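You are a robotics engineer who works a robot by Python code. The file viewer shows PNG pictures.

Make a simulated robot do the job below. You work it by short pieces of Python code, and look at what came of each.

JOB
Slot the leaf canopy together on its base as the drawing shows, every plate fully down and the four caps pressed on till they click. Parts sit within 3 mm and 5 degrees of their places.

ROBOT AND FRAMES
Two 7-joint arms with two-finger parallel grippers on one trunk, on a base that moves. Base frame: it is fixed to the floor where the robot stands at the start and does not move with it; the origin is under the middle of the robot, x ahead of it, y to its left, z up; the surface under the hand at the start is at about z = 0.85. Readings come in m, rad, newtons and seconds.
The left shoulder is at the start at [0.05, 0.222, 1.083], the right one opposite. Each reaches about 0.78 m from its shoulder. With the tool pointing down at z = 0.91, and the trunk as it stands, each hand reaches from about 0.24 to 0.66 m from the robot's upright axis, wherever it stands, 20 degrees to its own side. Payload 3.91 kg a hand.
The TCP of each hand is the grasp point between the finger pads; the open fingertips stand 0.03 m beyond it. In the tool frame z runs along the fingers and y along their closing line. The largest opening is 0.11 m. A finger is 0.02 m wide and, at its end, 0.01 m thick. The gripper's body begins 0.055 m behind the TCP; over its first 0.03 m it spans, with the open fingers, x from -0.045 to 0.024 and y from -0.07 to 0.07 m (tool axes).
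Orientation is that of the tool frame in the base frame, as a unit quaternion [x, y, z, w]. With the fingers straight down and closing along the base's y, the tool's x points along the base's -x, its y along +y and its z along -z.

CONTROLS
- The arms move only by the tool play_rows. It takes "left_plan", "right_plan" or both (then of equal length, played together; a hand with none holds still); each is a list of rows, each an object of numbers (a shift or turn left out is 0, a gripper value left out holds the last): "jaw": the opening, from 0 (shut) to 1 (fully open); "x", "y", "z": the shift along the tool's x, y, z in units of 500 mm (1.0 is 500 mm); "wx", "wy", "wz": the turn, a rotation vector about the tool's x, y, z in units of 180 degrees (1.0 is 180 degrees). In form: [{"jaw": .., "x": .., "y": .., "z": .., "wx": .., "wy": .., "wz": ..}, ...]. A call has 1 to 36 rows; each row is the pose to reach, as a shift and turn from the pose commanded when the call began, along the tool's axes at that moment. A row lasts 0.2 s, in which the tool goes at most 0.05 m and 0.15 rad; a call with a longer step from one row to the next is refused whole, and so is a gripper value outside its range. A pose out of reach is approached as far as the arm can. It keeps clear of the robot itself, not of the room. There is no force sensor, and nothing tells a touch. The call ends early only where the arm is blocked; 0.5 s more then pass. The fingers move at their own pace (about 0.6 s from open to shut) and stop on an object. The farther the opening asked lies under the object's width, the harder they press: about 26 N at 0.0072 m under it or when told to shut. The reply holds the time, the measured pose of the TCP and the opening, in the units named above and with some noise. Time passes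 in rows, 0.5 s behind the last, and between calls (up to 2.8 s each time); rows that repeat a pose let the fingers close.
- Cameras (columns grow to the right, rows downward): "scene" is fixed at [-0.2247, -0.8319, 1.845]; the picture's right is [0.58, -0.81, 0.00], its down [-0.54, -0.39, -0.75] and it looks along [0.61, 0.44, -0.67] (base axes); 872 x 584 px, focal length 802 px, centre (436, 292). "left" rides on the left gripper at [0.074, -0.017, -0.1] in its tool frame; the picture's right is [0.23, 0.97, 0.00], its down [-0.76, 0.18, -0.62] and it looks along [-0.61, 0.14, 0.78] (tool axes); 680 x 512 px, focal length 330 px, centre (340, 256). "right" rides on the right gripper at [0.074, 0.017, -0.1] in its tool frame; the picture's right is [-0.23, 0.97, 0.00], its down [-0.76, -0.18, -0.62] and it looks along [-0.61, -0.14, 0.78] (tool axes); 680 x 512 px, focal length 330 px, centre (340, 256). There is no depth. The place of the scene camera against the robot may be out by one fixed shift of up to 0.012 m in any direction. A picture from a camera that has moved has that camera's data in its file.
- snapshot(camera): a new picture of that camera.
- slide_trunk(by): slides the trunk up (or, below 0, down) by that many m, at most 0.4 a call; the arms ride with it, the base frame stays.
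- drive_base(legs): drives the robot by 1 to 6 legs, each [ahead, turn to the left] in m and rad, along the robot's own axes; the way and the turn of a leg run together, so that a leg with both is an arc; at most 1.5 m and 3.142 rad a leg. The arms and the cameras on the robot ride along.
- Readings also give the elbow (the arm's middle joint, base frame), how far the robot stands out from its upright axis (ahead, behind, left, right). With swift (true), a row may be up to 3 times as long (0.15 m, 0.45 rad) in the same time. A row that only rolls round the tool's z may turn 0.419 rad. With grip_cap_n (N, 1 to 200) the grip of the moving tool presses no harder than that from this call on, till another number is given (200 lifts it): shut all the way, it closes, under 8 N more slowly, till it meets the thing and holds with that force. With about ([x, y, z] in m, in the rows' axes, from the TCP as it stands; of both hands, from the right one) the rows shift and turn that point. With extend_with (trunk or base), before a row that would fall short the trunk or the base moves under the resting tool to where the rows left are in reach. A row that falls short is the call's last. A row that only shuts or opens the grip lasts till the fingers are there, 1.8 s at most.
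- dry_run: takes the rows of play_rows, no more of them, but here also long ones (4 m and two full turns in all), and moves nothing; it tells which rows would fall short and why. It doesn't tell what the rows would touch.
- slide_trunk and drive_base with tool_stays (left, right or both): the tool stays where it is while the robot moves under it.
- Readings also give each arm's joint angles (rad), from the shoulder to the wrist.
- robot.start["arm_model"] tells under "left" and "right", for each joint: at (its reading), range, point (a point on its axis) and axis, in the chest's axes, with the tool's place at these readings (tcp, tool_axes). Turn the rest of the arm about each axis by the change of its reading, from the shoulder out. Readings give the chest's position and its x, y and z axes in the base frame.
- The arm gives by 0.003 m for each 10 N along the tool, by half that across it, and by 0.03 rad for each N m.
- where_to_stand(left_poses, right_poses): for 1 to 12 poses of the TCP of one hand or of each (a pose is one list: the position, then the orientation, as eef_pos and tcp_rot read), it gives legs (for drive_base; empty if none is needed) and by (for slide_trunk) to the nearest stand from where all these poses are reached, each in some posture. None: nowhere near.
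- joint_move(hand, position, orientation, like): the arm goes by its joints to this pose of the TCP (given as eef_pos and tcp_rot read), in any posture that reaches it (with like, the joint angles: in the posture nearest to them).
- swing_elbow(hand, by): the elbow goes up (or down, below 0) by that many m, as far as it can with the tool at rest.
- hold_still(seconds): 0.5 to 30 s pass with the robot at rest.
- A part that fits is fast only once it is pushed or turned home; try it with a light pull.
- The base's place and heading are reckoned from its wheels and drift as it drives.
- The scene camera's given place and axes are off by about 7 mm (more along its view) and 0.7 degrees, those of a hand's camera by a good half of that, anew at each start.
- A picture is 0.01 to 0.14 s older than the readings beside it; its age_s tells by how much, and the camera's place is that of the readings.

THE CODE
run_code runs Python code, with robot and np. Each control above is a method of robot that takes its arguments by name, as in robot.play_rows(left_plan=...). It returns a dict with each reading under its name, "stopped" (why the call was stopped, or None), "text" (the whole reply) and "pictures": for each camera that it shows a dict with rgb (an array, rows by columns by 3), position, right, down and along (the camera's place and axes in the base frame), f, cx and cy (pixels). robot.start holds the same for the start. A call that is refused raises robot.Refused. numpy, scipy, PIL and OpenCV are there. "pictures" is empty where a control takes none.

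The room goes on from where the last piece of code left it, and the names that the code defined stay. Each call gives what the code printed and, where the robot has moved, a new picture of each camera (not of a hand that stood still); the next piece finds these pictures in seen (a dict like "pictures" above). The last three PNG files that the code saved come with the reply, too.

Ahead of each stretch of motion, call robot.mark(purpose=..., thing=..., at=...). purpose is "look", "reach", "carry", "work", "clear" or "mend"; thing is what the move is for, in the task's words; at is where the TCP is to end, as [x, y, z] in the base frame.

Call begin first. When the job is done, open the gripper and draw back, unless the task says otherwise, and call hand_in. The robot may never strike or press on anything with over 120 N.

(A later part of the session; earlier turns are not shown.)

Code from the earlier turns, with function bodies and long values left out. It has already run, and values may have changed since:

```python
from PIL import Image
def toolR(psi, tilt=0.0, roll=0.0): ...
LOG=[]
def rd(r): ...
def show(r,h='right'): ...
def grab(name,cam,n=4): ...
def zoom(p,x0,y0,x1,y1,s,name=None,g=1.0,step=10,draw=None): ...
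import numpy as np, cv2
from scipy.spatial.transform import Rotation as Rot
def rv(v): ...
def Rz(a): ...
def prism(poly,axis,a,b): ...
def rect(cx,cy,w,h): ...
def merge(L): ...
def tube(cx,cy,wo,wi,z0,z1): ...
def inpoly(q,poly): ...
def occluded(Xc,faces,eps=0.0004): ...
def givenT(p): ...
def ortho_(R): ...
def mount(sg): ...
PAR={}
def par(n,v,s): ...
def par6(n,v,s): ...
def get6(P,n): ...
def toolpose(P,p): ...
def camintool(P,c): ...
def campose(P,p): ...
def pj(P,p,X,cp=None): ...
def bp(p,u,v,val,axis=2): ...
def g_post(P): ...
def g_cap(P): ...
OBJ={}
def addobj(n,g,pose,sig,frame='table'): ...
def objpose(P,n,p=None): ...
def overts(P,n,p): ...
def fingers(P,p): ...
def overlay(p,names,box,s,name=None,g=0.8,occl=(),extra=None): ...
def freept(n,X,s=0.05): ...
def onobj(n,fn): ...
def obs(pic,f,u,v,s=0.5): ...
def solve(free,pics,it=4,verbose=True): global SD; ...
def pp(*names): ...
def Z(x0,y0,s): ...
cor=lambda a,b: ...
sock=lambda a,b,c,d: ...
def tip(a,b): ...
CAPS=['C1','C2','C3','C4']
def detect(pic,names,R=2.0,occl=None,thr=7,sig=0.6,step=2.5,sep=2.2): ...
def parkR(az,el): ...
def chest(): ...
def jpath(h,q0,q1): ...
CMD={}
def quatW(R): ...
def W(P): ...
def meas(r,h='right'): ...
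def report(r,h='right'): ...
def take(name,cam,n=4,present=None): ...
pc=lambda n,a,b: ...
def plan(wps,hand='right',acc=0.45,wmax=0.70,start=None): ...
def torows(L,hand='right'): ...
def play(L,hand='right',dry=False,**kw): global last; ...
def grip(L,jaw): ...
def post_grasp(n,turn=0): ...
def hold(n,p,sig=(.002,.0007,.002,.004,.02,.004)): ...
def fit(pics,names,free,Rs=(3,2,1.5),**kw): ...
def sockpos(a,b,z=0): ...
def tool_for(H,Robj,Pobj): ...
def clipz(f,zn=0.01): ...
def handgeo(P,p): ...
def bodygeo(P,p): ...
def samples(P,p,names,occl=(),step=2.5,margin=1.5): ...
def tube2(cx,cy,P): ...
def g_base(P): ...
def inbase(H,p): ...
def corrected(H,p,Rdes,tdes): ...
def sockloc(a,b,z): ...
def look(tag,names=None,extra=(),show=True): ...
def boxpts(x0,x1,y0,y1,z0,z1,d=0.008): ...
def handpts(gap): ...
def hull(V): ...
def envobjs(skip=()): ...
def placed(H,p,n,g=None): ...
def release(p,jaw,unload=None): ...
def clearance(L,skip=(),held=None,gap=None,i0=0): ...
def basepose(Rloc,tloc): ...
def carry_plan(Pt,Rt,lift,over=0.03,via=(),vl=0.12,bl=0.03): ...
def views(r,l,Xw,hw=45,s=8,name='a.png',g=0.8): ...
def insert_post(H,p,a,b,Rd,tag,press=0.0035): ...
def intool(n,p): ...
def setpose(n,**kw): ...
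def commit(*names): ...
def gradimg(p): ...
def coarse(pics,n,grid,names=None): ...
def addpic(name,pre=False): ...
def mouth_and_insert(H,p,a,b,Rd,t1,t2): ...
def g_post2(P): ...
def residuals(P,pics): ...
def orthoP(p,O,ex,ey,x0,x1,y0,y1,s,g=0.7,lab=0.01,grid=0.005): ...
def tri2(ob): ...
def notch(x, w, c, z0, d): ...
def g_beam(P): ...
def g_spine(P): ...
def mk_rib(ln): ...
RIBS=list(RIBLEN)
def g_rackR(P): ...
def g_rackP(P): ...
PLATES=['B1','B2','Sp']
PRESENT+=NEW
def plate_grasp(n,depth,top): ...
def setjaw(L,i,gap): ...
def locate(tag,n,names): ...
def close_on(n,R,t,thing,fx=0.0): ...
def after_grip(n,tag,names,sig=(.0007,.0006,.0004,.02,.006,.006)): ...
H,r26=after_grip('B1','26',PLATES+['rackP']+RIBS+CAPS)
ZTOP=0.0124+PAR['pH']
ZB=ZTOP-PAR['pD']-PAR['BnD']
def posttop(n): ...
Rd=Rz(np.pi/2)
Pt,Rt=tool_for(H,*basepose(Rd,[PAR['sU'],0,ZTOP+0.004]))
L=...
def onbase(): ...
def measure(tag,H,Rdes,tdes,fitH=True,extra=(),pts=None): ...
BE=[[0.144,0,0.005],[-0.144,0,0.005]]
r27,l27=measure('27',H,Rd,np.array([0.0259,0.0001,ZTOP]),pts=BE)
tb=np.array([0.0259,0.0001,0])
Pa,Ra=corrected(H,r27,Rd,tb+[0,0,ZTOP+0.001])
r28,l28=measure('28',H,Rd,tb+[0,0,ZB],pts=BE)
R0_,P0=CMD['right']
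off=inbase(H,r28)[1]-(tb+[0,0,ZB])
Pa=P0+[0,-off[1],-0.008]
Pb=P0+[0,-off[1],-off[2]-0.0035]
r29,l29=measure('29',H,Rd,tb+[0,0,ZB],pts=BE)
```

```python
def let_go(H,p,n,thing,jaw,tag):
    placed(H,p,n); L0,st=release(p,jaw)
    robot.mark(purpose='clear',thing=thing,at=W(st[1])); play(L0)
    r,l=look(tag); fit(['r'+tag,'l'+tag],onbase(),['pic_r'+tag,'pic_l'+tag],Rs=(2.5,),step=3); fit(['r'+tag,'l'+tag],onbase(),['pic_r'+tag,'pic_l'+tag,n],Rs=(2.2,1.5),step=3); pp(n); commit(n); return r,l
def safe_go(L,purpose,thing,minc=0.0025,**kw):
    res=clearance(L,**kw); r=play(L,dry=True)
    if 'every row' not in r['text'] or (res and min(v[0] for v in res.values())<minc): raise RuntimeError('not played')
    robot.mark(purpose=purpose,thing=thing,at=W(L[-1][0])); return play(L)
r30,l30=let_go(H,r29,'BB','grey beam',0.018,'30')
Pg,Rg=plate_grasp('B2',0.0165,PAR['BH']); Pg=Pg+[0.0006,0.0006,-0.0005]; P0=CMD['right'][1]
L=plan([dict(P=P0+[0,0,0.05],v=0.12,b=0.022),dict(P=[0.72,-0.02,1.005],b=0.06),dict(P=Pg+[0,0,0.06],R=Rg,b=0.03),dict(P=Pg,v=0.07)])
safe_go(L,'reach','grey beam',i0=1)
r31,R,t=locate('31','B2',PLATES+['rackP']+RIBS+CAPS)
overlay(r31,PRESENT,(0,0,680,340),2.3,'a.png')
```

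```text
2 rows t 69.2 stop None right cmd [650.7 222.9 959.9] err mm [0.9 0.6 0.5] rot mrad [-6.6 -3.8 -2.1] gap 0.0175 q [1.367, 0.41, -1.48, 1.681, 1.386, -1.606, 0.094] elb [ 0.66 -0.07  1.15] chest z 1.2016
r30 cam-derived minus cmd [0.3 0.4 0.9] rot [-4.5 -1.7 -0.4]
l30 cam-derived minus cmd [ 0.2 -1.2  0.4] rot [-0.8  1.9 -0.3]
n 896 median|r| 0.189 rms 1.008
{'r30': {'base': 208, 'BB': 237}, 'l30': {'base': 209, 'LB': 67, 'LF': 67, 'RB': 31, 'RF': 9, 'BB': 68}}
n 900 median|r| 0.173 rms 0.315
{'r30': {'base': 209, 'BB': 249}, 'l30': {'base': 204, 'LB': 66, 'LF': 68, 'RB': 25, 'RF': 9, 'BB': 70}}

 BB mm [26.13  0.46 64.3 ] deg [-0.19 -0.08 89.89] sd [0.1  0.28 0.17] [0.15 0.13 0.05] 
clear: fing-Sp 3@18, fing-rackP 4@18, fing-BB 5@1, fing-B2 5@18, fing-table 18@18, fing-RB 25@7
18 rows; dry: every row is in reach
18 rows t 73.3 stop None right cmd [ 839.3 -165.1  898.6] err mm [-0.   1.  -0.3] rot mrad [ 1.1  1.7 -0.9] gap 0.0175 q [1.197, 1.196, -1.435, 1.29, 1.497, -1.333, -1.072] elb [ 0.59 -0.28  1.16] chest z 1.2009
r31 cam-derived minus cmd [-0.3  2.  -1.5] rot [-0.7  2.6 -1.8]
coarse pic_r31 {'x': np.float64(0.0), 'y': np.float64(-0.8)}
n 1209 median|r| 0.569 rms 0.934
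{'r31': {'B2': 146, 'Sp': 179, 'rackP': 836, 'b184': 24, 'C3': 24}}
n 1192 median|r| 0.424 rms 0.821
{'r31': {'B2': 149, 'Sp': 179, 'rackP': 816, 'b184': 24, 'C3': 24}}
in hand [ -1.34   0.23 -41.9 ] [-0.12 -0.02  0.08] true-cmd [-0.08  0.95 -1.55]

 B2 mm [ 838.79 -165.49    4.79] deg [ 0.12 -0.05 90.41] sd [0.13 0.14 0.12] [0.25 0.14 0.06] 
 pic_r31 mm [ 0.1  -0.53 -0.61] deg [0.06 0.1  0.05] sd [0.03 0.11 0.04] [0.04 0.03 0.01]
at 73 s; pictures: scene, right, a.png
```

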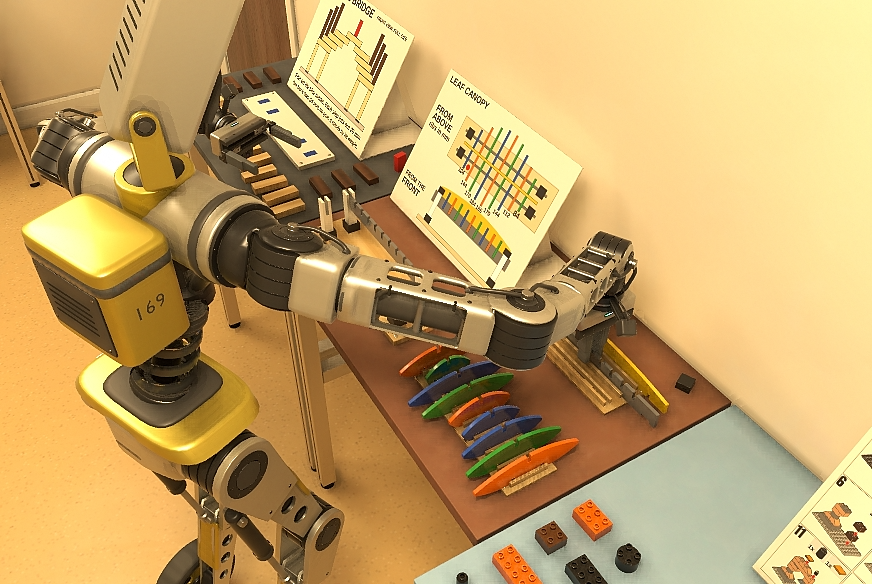

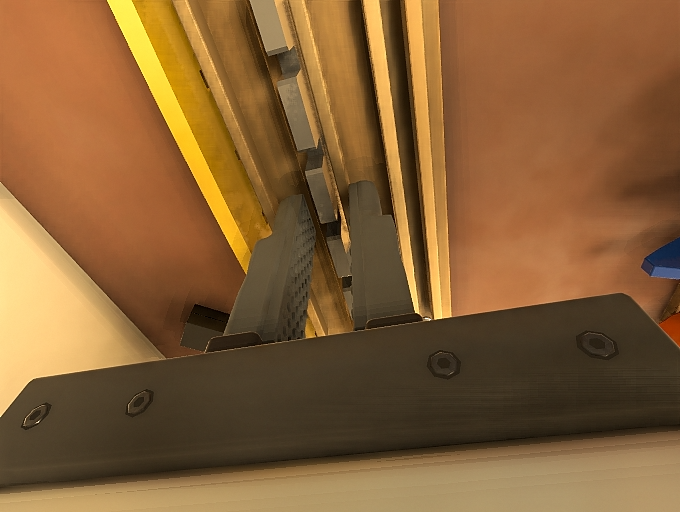

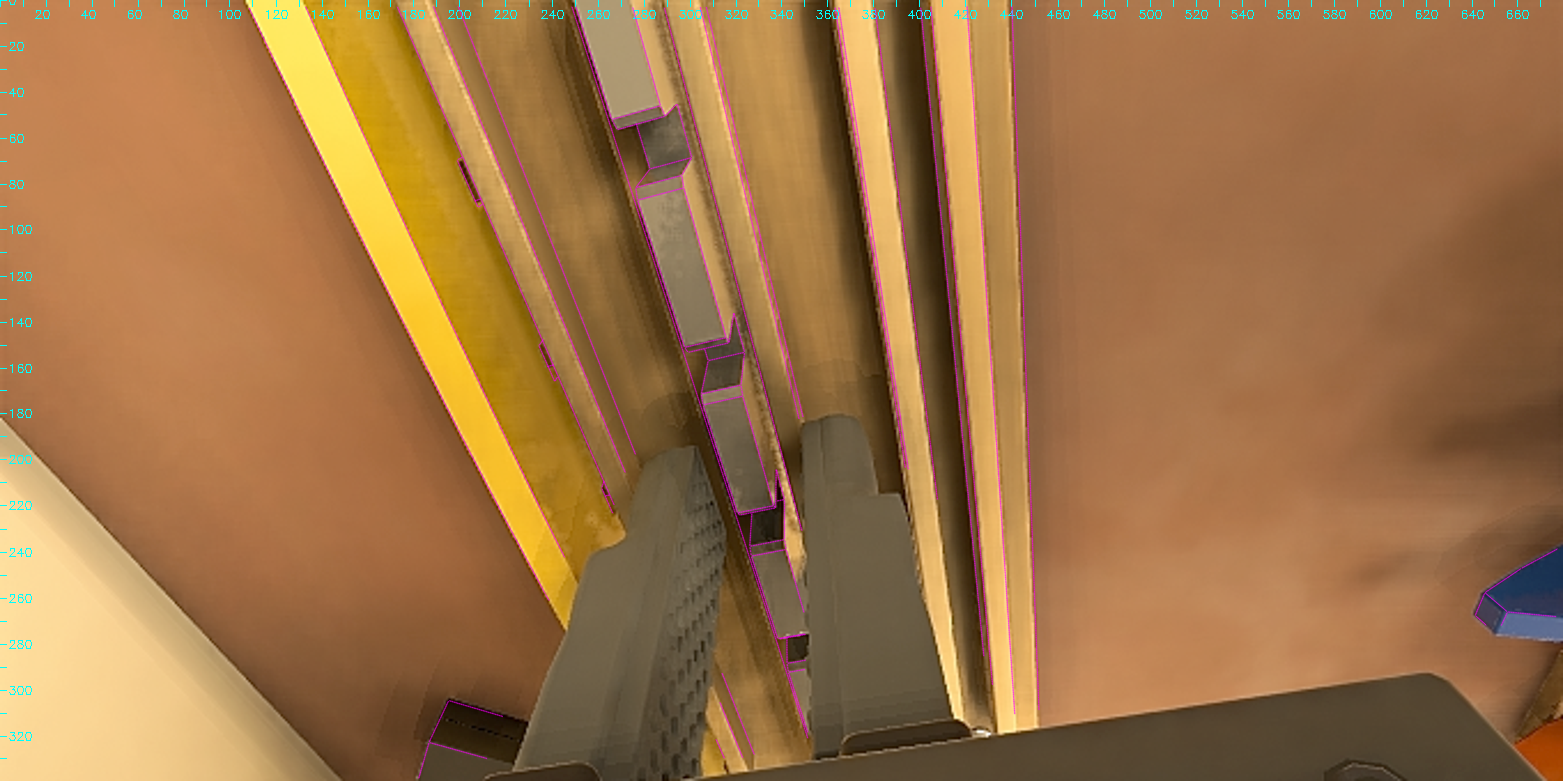

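```python
close_on('B2',R,t+[0,0.0003,0],'grey beam')
H,r32=after_grip('B2','32',PLATES+['rackP']+RIBS+CAPS)
tb=np.array([-0.0263,0.0001,0])
Pt,Rt=tool_for(H,*basepose(Rd,tb+[0,0,ZTOP+0.003]))
print(Pt,np.degrees(Rot.from_matrix(Rt@toolR(90).T).as_rotvec()))
P0=CMD['right'][1]
L=plan([dict(P=P0+[0,0,0.018],v=0.05),dict(P=P0+[0,0,0.09],v=0.14,b=0.035),dict(P=[0.68,-0.11,Pt[2]+0.03],b=0.04),dict(P=Pt+[0,0,0.025],R=Rt,b=0.02),dict(P=Pt,v=0.05)])
safe_go(L,'carry','grey beam',held=H,i0=3,minc=0.002)
r33,l33=measure('33',H,Rd,tb+[0,0,ZTOP],pts=BE)
overlay(r33,PRESENT,(100,0,580,340),3,'a.png')
overlay(l33,PRESENT,(260,50,460,210),7,'b.png')
```

```text
2 rows t 74.2 stop None right cmd [ 838.7 -165.1  898.6] err mm [-0.2  0.8  0.3] rot mrad [ 1.1  1.7 -0.9] gap 0.0056 q [1.199, 1.196, -1.433, 1.292, 1.499, -1.337, -1.072] elb [ 0.59 -0.28  1.16] chest z 1.2009
r32 cam-derived minus cmd [-1.4  0.9 -0. ] rot [-0.1  3.1 -1.9]
coarse pic_r32 {'x': np.float64(1.2), 'y': np.float64(-0.4)}
n 1046 median|r| 0.551 rms 0.926
{'r32': {'Sp': 185, 'rackP': 794, 'b184': 27, 'C3': 40}}

 hB2 mm [ -1.04   0.1  -43.15] deg [-0.12  0.01  0.05] sd [0. 0. 0.] [0. 0. 0.] 
coarse hB2 {'y': np.float64(-0.5)}
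n 1243 median|r| 0.387 rms 0.855
{'r32': {'Sp': 185, 'rackP': 794, 'b184': 27, 'C3': 40, 'hB2': 197}}

 hB2 mm [ -0.99  -0.43 -43.2 ] deg [-0.1  -0.17  0.11] sd [0.15 0.13 0.18] [0.24 0.25 0.08] 
[0.5988 0.2244 0.9983] [-0.1722  0.0944  0.2953]
clear: part-LF 3@20, part-RF 3@20, part-easel 10@5, fing-Sp 15@3, part-rackP 16@3
20 rows; dry: every row is in reach
20 rows t 78.6 stop None right cmd [598.8 224.4 998.3] err mm [-0.3  0.7 -2.2] rot mrad [4.1 0.  0.6] gap 0.0057 q [1.426, 0.384, -1.456, 1.848, 1.459, -1.665, 0.286] elb [ 0.66 -0.05  1.16] chest z 1.2005
r33 cam-derived minus cmd [ 0.3  1.4 -1. ] rot [ 1.1 -0.7 -0.5]
l33 cam-derived minus cmd [ 0.2 -1.   0.4] rot [-0.6  2.1 -0.2]
coarse pic_r33 {'x': np.float64(-0.4), 'y': np.float64(-0.4)}
n 768 median|r| 0.205 rms 0.325
{'r33': {'base': 99, 'BB': 284}, 'l33': {'base': 185, 'LB': 64, 'LF': 62, 'RB': 1, 'RF': 6, 'BB': 67}}
n 1246 median|r| 0.176 rms 0.288
{'r33': {'base': 119, 'BB': 345, 'hB2': 268}, 'l33': {'base': 221, 'LB': 78, 'LF': 75, 'RB': 2, 'RF': 7, 'BB': 75, 'hB2': 56}}
OFFSET mm [-0.38  0.75  1.68] deg [ 0.08 -0.16 -0.04] true-cmd [-0.47  0.62 -1.22]

 hB2 mm [ -0.9  -0.5 -43.3] deg [-0.24 -0.21  0.11] sd [0.08 0.04 0.15] [0.08 0.11 0.04] 
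 pic_r33 mm [-0.46 -0.42  0.38] deg [-0.02  0.02 -0.  ] sd [0.09 0.07 0.1 ] [0.05 0.04 0.02] 
  at [144.   0.   5.] [-0.31  0.75  1.89]
  at [-144.    0.    5.] [-0.49  0.75  1.47]
at 79 s; pictures: scene, right, a.png, b.png
```

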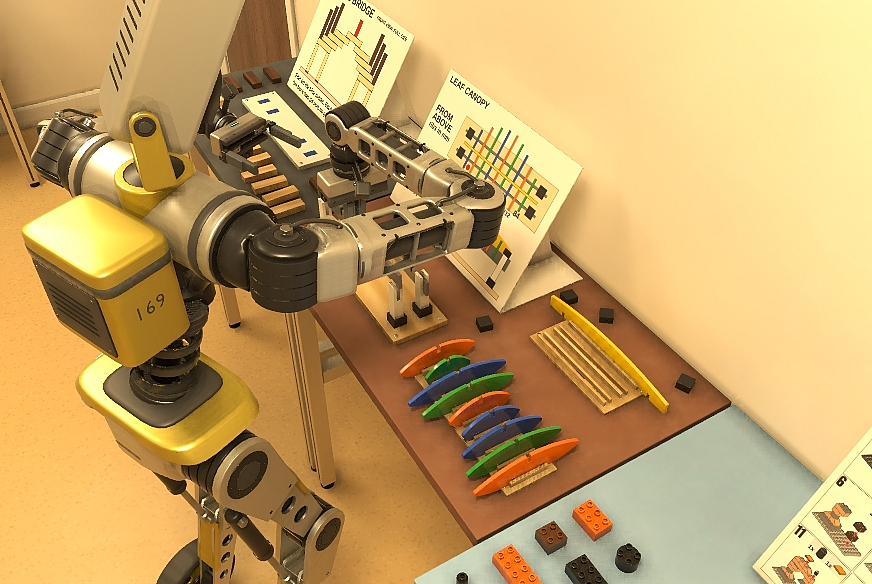

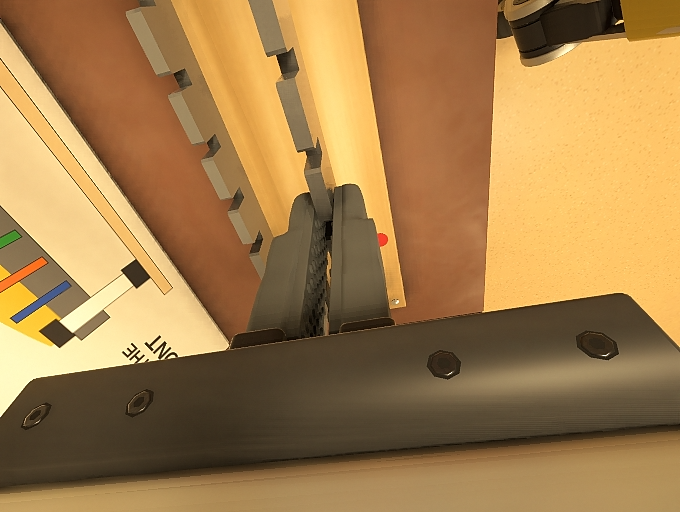

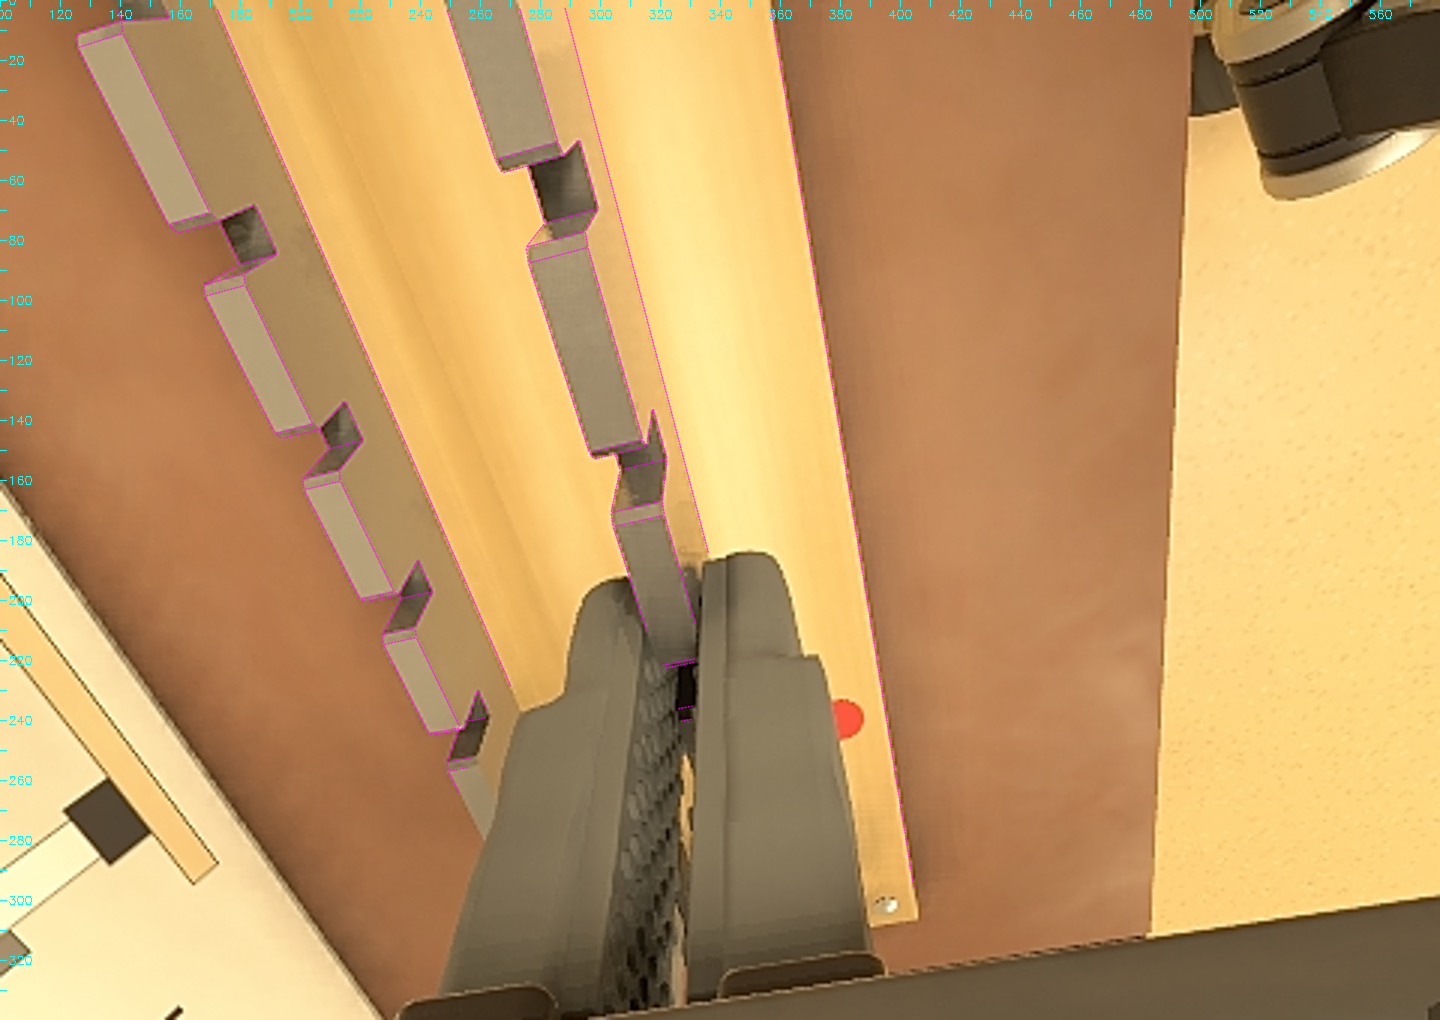

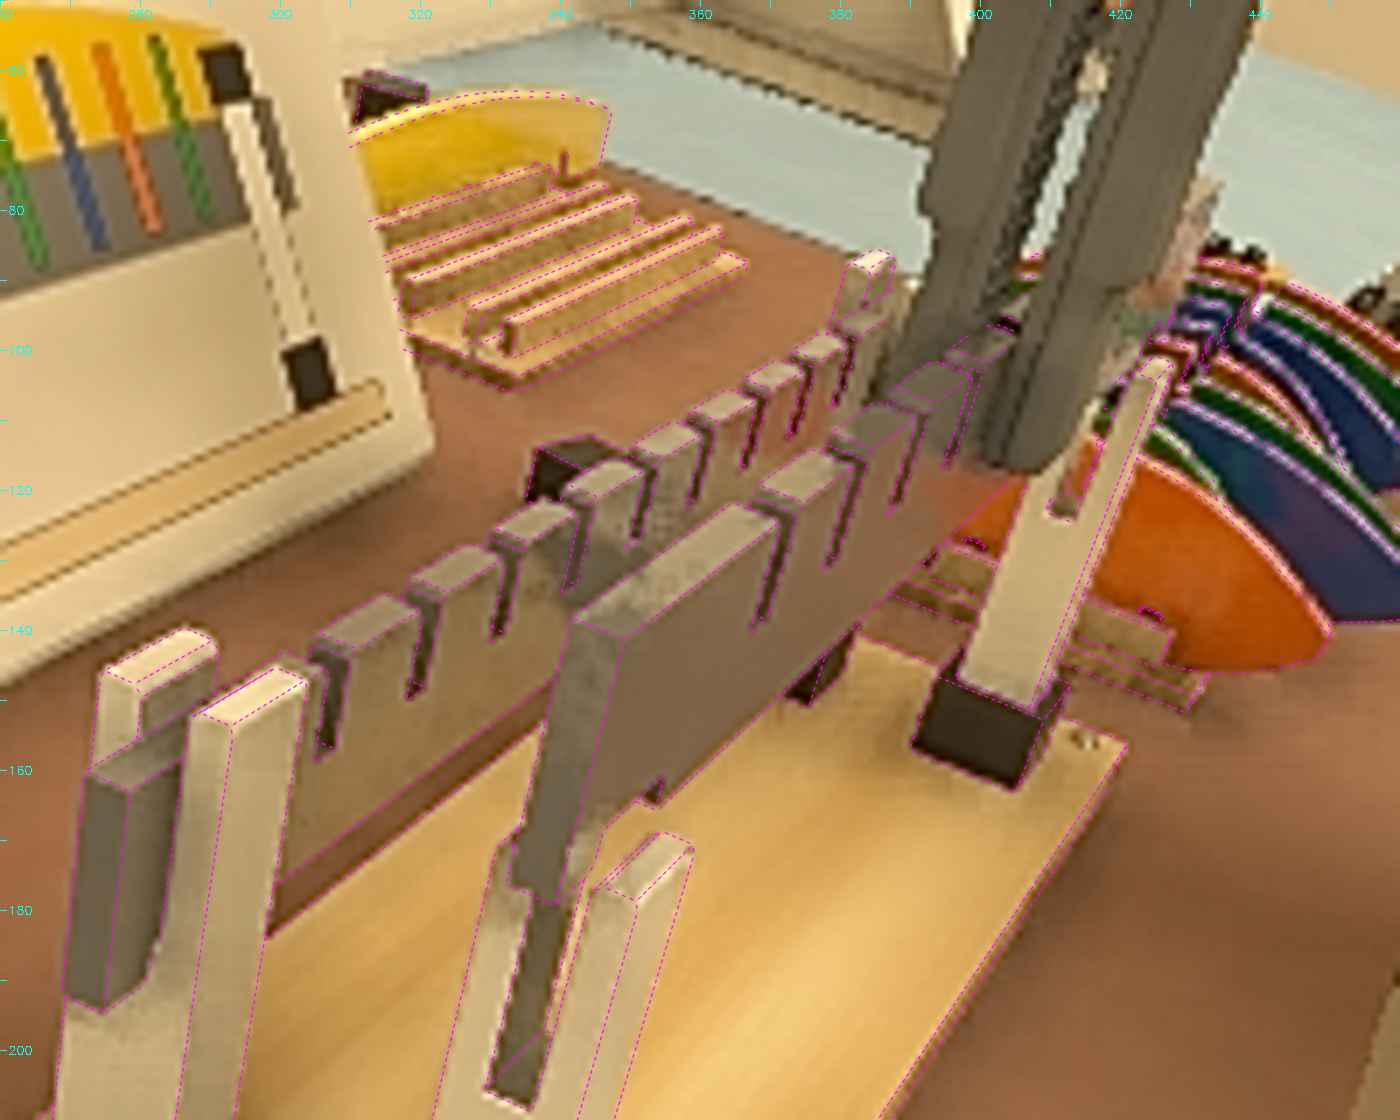

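```python
commit(H); tb=np.array([-0.0263,0.0003,0]); ZB=0.0643
Pa,Ra=corrected(H,r33,Rd,tb+[0,0,ZTOP]); Pb=Pa-[0,0,ZTOP-ZB-0.009]
robot.mark(purpose='carry',thing='grey beam',at=W(Pa-[0,0,ZTOP-ZB]))
play(plan([dict(P=Pa,R=Ra,v=0.008),dict(P=Pa-[0,0,0.009],v=0.016),dict(P=Pb,v=0.03)]))
r34,l34=measure('34',H,Rd,tb+[0,0,ZB],pts=BE)
R,t=inbase(H,r34); off=t-(tb+[0,0,ZB])
if off[2]<0.012 and abs(np.degrees(R[2,0]))<0.6:
    R0_,P0=CMD['right']
    Pa=P0+[0,-off[1],-off[2]+0.0062]; Pb=P0+[0,-off[1],-off[2]-0.0035]
    robot.mark(purpose='work',thing='grey beam',at=W(Pb+[0,0,0.0035]))
    play(plan([dict(P=Pa,v=0.012),dict(P=Pb,v=0.016)]))
    r35,l35=measure('35',H,Rd,tb+[0,0,ZB],pts=BE)
    overlay(l35,PRESENT,(260,70,460,230),7,'b.png')
```

```text
8 rows t 80.7 stop None right cmd [599.3 223.9 968.2] err mm [-0.5 -1.3 -0. ] rot mrad [ 5.6 -2.8 -0. ] gap 0.0057 q [1.374, 0.389, -1.494, 1.841, 1.398, -1.621, 0.276] elb [ 0.66 -0.06  1.15] chest z 1.2005
r34 cam-derived minus cmd [-0.5  0.1  0.8] rot [ 3.2 -2.7  0. ]
l34 cam-derived minus cmd [ 0.2 -1.   0.4] rot [-0.5  2.  -0.2]
coarse pic_r34 {'x': np.float64(-0.4), 'y': np.float64(0.4)}
n 847 median|r| 0.209 rms 0.338
{'r34': {'base': 106, 'BB': 346}, 'l34': {'base': 191, 'LB': 66, 'LF': 62, 'RB': 3, 'BB': 73}}
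n 1347 median|r| 0.182 rms 0.318
{'r34': {'base': 127, 'BB': 417, 'hB2': 271}, 'l34': {'base': 231, 'LB': 79, 'LF': 74, 'RB': 4, 'BB': 85, 'hB2': 59}}
OFFSET mm [-0.07 -0.52 10.25] deg [-0.   -0.09 -0.02] true-cmd [-0.61  0.07  0.09]

 hB2 mm [ -0.95  -0.49 -43.36] deg [-0.21 -0.1   0.09] sd [0.09 0.04 0.15] [0.07 0.12 0.04] 
 pic_r34 mm [-0.1   0.7  -0.33] deg [-0.03  0.02 -0.04] sd [0.07 0.05 0.07] [0.05 0.04 0.02] 
  at [144.   0.   5.] [-0.02 -0.52 10.24]
  at [-144.    0.    5.] [-0.12 -0.52 10.26]
5 rows t 82.1 stop None right cmd [599.3 224.5 954.5] err mm [0.2 0.3 2.5] rot mrad [ 4.5 -4.5 -0. ] gap 0.0057 q [1.356, 0.386, -1.506, 1.831, 1.375, -1.606, 0.267] elb [ 0.66 -0.06  1.14] chest z 1.2001
r35 cam-derived minus cmd [-0.6  1.2  3.4] rot [ 4.3 -3.1 -1.2]
l35 cam-derived minus cmd [-0.1 -1.2  0.6] rot [-0.1  1.5 -0.2]
coarse pic_r35 {'x': np.float64(0.4), 'y': np.float64(-0.4)}
n 876 median|r| 0.219 rms 0.363
{'r35': {'base': 106, 'BB': 374}, 'l35': {'base': 192, 'LB': 65, 'LF': 64, 'RB': 4, 'BB': 71}}
n 1363 median|r| 0.19 rms 0.326
{'r35': {'base': 126, 'BB': 449, 'hB2': 271}, 'l35': {'base': 233, 'LB': 77, 'LF': 74, 'RB': 4, 'BB': 84, 'hB2': 45}}
OFFSET mm [ 0.67  0.18 -0.28] deg [ 0.14 -0.13  0.01] true-cmd [0.11 0.17 3.26]

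 hB2 mm [ -0.88  -0.45 -43.31] deg [-0.19 -0.23  0.13] sd [0.09 0.04 0.15] [0.08 0.13 0.04] 
 pic_r35 mm [ 0.33 -0.57  0.3 ] deg [-0.07 -0.02  0.03] sd [0.05 0.04 0.05] [0.04 0.04 0.02] 
  at [144.   0.   5.] [0.62 0.17 0.07]
  at [-144.    0.    5.] [ 0.69  0.17 -0.64]
at 82 s; pictures: scene, right, b.png
```

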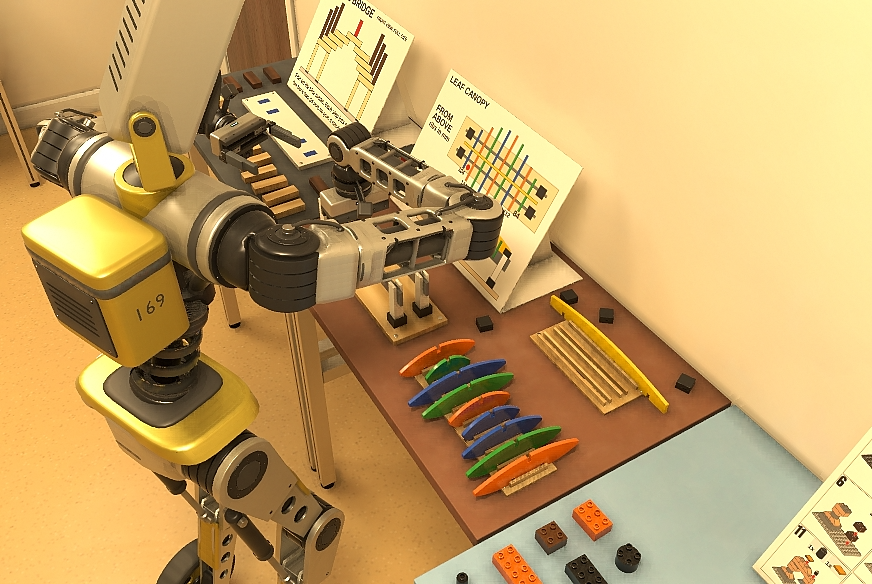

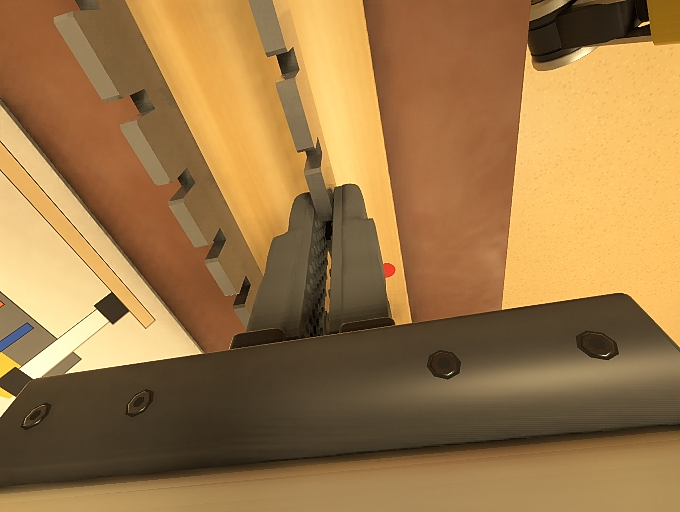

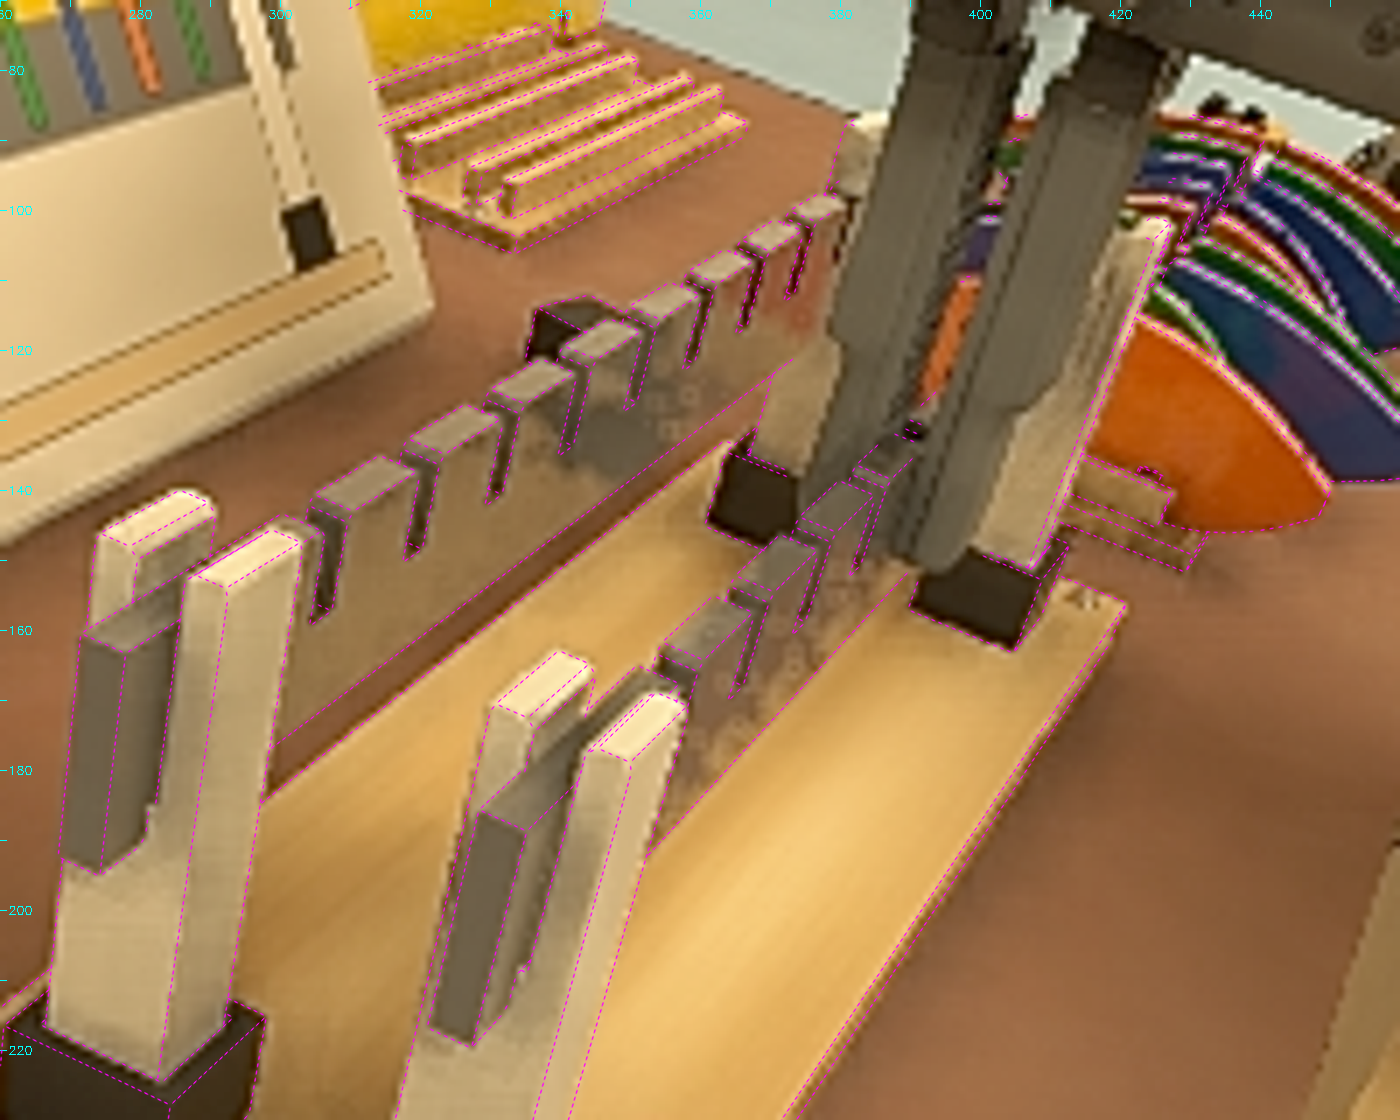

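```python
r36,l36=let_go(H,r35,'BF','grey beam',0.017,'36')
RNAME=dict(o144='orange rib 144',g84='green rib 84',b184='blue rib 184',g170a='green rib 170',o112='orange rib 112',b104='blue rib 104',b144='blue rib 144',g170b='green rib 170',o186='orange rib 186')
RK=dict(g84=-4,o112=-3,b144=-2,g170b=-1,o186=0,b184=1,g170a=2,o144=3,b104=4)
def rib_reach(n,tag,zc,dry=False):
    Pg,Rg=plate_grasp(n,0.0185,PAR['rH']); P0=CMD['right'][1]
    via=np.array([P0[0]*0.3+Pg[0]*0.7,0.035,zc])
    L=plan([dict(P=[P0[0],P0[1],zc+0.004],v=0.12,b=0.02),dict(P=via,b=0.03 if Pg[1]>-0.1 else 0.06),dict(P=Pg+[0,0,0.055],R=Rg,b=0.025),dict(P=Pg,v=0.07)] if np.allclose(CMD['right'][0],Rg,atol=0.2) else
           [dict(P=[P0[0],P0[1],zc+0.004],v=0.12,b=0.02),dict(P=via,R=toolR(25),b=0.03),dict(P=Pg+[0,0,0.055],R=Rg,b=0.025),dict(P=Pg,v=0.07)])
    L=setjaw(L,5,0.017) if abs(LOG[-1]['right_finger_gap']-0.017)>0.002 else L
    safe_go(L,'reach',RNAME[n],i0=1)
    return locate(tag,n,RIBS+['rackR','base','B1','Sp','C1','rackP'][:2])
r37,R,t=rib_reach('g84','37',1.0)
overlay(r37,PRESENT,(0,0,680,340),2.3,'a.png')
```

```text
2 rows t 82.9 stop None right cmd [599.3 224.5 957.2] err mm [ 0.6  0.3 -0.7] rot mrad [-2.2 -0.2 -0. ] gap 0.0166 q [1.356, 0.384, -1.506, 1.826, 1.379, -1.607, 0.267] elb [ 0.66 -0.06  1.14] chest z 1.1999
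r36 cam-derived minus cmd [0.5 0.8 0.1] rot [ 0.2 -0.8 -0.6]
l36 cam-derived minus cmd [ 0.3 -1.2  0.5] rot [-0.7  1.9 -0.4]
n 1154 median|r| 0.2 rms 0.537
{'r36': {'base': 79, 'BB': 340, 'BF': 296}, 'l36': {'base': 202, 'LB': 67, 'LF': 62, 'RB': 2, 'BB': 68, 'BF': 38}}
n 1150 median|r| 0.181 rms 0.322
{'r36': {'base': 79, 'BB': 347, 'BF': 292}, 'l36': {'base': 191, 'LB': 65, 'LF': 63, 'RB': 2, 'BB': 72, 'BF': 39}}

 BF mm [-25.76   0.28  64.07] deg [-0.15 -0.1  90.02] sd [0.05 0.11 0.15] [0.09 0.13 0.04] 
clear: fing-o144 3@18, fing-b184 3@18, fing-BF 5@1, fing-g84 5@18, fing-RF 17@10, fing-rackR 19@18, fing-RB 22@8, fing-BB 23@1
18 rows; dry: every row is in reach
18 rows t 86.9 stop None right cmd [612.5 -76.2 913.4] err mm [ 0.7 -0.3  0.3] rot mrad [ 0.4 -2.   2.7] gap 0.0166 q [1.037, 1.496, -1.449, 2.342, 1.248, -1.306, 1.288] elb [ 0.52 -0.34  1.18] chest z 1.2031
r37 cam-derived minus cmd [0.7 0.5 0.6] rot [ 1.4 -0.3  4.4]
coarse pic_r37 {'x': np.float64(0.0), 'y': np.float64(-1.2)}
n 1451 median|r| 0.401 rms 0.715
{'r37': {'o144': 166, 'g84': 71, 'b184': 182, 'g170a': 241, 'o112': 135, 'b104': 100, 'b144': 62, 'g170b': 23, 'o186': 10, 'rackR': 165, 'base': 296}}
n 1436 median|r| 0.389 rms 0.649
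{'r37': {'o144': 162, 'g84': 69, 'b184': 182, 'g170a': 241, 'o112': 135, 'b104': 100, 'b144': 62, 'g170b': 23, 'o186': 10, 'rackR': 156, 'base': 296}}
in hand [ -0.88   0.7  -58.17] [-0.6   0.08 -0.27] true-cmd [ 0.88 -1.2   0.22]

 g84 mm [612.66 -76.69   5.1 ] deg [-0.55 -0.05  0.19] sd [0.16 0.25 0.18] [0.34 0.16 0.15] 
 pic_r37 mm [ 0.15 -1.27 -0.18] deg [-0.03 -0.12 -0.1 ] sd [0.03 0.02 0.02] [0.01 0.02 0.01]
at 87 s; pictures: scene, right, a.png
```

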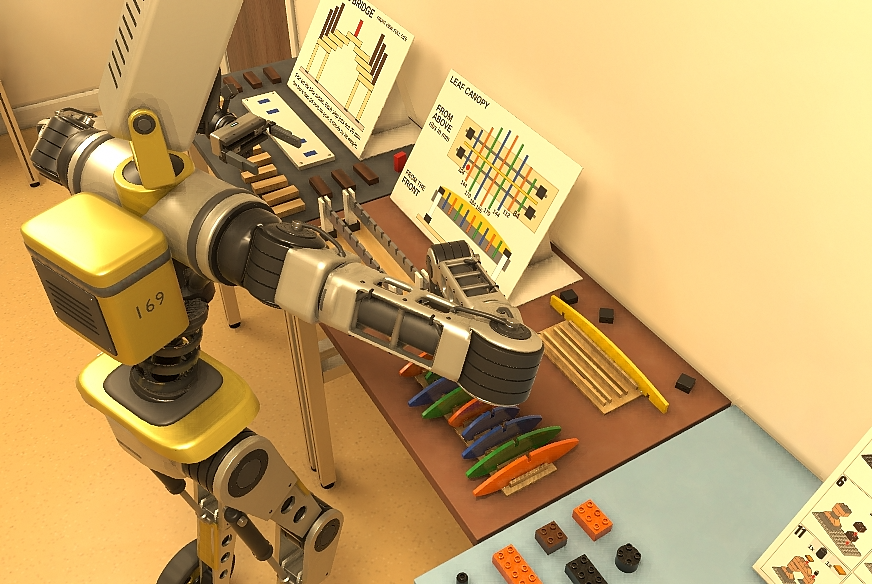

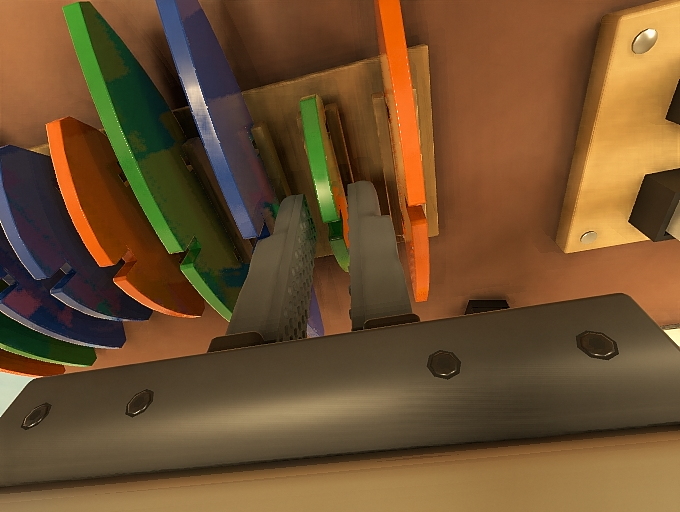

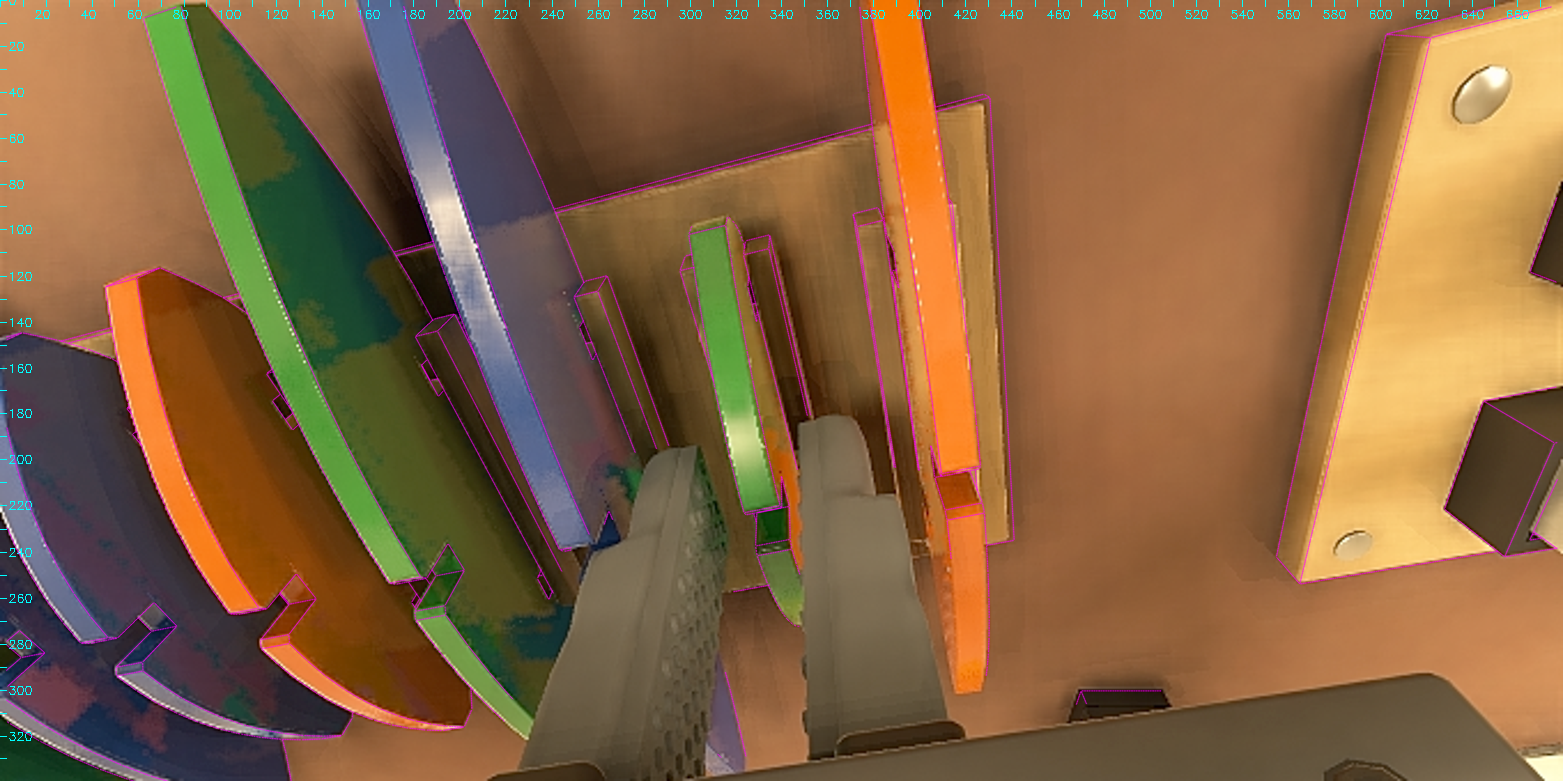

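```python
def rib_target(k):
    pts_=[]
    for b in('BF','BB'):
        d=get6(PAR,b); pts_.append(d[:3]+Rz(d[5])@rv([d[3],d[4],0])@[k*PAR['pitch'],0,PAR['BH']])
    m=(pts_[0]+pts_[1])/2; yaw=np.arctan2(pts_[1][1]-pts_[0][1],pts_[1][0]-pts_[0][0])
    return Rz(yaw*0.5),m     # m: at the beams' top
ZBT=0.0642+PAR['BH']; ZR=ZBT-PAR['BD']-PAR['rD']; print(ZBT,ZR)
RE=[[0.026,0,0],[-0.026,0,0]]
def rib_carry(n,R,t,t1,t2,zc):
    close_on(n,R,t+[0,0.0004,0],RNAME[n])
    H,r=after_grip(n,t1,RIBS+['rackR','base'])
    Rd,m=rib_target(RK[n]); m[2]=ZBT
    Pt,Rt=tool_for(H,*basepose(Rd,m+[0,0,0.0035]))
    P0=CMD['right'][1]; zt_=PAR['zt']+zc-PAR[H+'.z']
    L=plan([dict(P=P0+[0,0,0.014],v=0.05),dict(P=[P0[0],P0[1],zt_-(0.02 if P0[1]<-0.15 else 0)],v=0.16,b=0.05 if P0[1]<-0.06 else 0.035),dict(P=[Pt[0],0.03,zt_+0.004],b=0.03) if P0[1]<-0.15 else dict(P=[Pt[0],0.06,zt_+0.002],b=0.02),dict(P=[Pt[0],Pt[1],zt_],R=Rt,b=0.016),dict(P=Pt,v=0.05)])
    safe_go(L,'carry',RNAME[n],held=H,i0=3,minc=0.002)
    r,l=measure(t2,H,Rd,m,pts=RE); commit(H)
    c=pj(PAR,l,basepose(Rd,m)[1]).astype(int)
    a=overlay(r,PRESENT,(170,0,510,300),2.5); b=overlay(l,PRESENT,(c[0]-75,c[1]-80,c[0]+75,c[1]+70),5)
    Image.fromarray(np.hstack([a,b])).save('a.png')
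    return H,r,Rd,m
H,r39,Rd,m=rib_carry('g84',R,t,'38','39',0.122)
```

```text
0.09468038471910399 0.06848067149833463
2 rows t 87.6 stop None right cmd [612.5 -74.9 913.4] err mm [ 1.  -0.8  0.5] rot mrad [ 0.4 -2.   2.7] gap 0.0055 q [1.037, 1.492, -1.449, 2.344, 1.246, -1.309, 1.293] elb [ 0.52 -0.34  1.18] chest z 1.2031
r38 cam-derived minus cmd [ 0.5 -1.   1.1] rot [-0.1 -1.7  5.1]
coarse pic_r38 {'x': np.float64(-0.8), 'y': np.float64(0.4)}
n 1436 median|r| 0.438 rms 0.765
{'r38': {'o144': 171, 'b184': 191, 'g170a': 249, 'o112': 135, 'b104': 96, 'b144': 57, 'g170b': 21, 'o186': 10, 'rackR': 198, 'base': 308}}

 hg84 mm [ -0.38  -0.76 -58.18] deg [-0.6   0.12 -0.31] sd [0. 0. 0.] [0. 0. 0.] 
coarse hg84 {'y': np.float64(-0.1)}
n 1493 median|r| 0.441 rms 0.782
{'r38': {'o144': 171, 'b184': 191, 'g170a': 249, 'o112': 135, 'b104': 96, 'b144': 57, 'g170b': 21, 'o186': 10, 'rackR': 198, 'base': 308, 'hg84': 57}}

 hg84 mm [ -0.44  -0.4  -58.33] deg [ 0.32  0.08 -0.43] sd [0.22 0.36 0.36] [0.42 0.33 0.27] 
clear: part-BB 4@13, part-BF 4@13, fing-o144 12@3, fing-b184 15@3, part-RF 17@11, part-RB 17@11, part-rackR 18@3, part-o144 25@4, fing-RB 25@13
13 rows; dry: every row is in reach
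13 rows t 90.6 stop None right cmd [ 626.6  112.3 1006.9] err mm [ 0.3  0.  -0.8] rot mrad [-0.7  2.1  1.6] gap 0.0055 q [1.365, 0.777, -1.361, 2.103, 1.477, -1.705, 1.698] elb [ 0.65 -0.17  1.16] chest z 1.2038
r39 cam-derived minus cmd [ 2.   0.1 -0.6] rot [1.3 1.2 0.5]
l39 cam-derived minus cmd [ 0.3 -1.1  0.4] rot [-0.6  2.1 -0.3]
coarse pic_r39 {'x': np.float64(0.4), 'y': np.float64(0.4)}
n 1444 median|r| 0.162 rms 0.368
{'r39': {'base': 111, 'RB': 25, 'RF': 83, 'BB': 331, 'BF': 424}, 'l39': {'base': 193, 'LB': 67, 'LF': 63, 'RB': 21, 'RF': 3, 'BB': 76, 'BF': 47}}
n 1822 median|r| 0.163 rms 0.365
{'r39': {'base': 133, 'RB': 32, 'RF': 102, 'BB': 401, 'BF': 517, 'hg84': 70}, 'l39': {'base': 231, 'LB': 80, 'LF': 72, 'RB': 25, 'RF': 4, 'BB': 88, 'BF': 55, 'hg84': 12}}
OFFSET mm [1.27 0.29 3.32] deg [-0.39  0.31  0.33] true-cmd [ 1.59  0.25 -0.44]

 hg84 mm [ -0.5   -0.41 -58.07] deg [-0.13  0.13 -0.14] sd [0.23 0.17 0.27] [0.19 0.3  0.19] 
 pic_r39 mm [0.44 0.17 0.27] deg [-0.01  0.19  0.01] sd [0.04 0.05 0.05] [0.03 0.03 0.01] 
  at [26.  0.  0.] [1.27 0.44 3.18]
  at [-26.   0.   0.] [1.27 0.14 3.46]
at 91 s; pictures: scene, right, a.png
```

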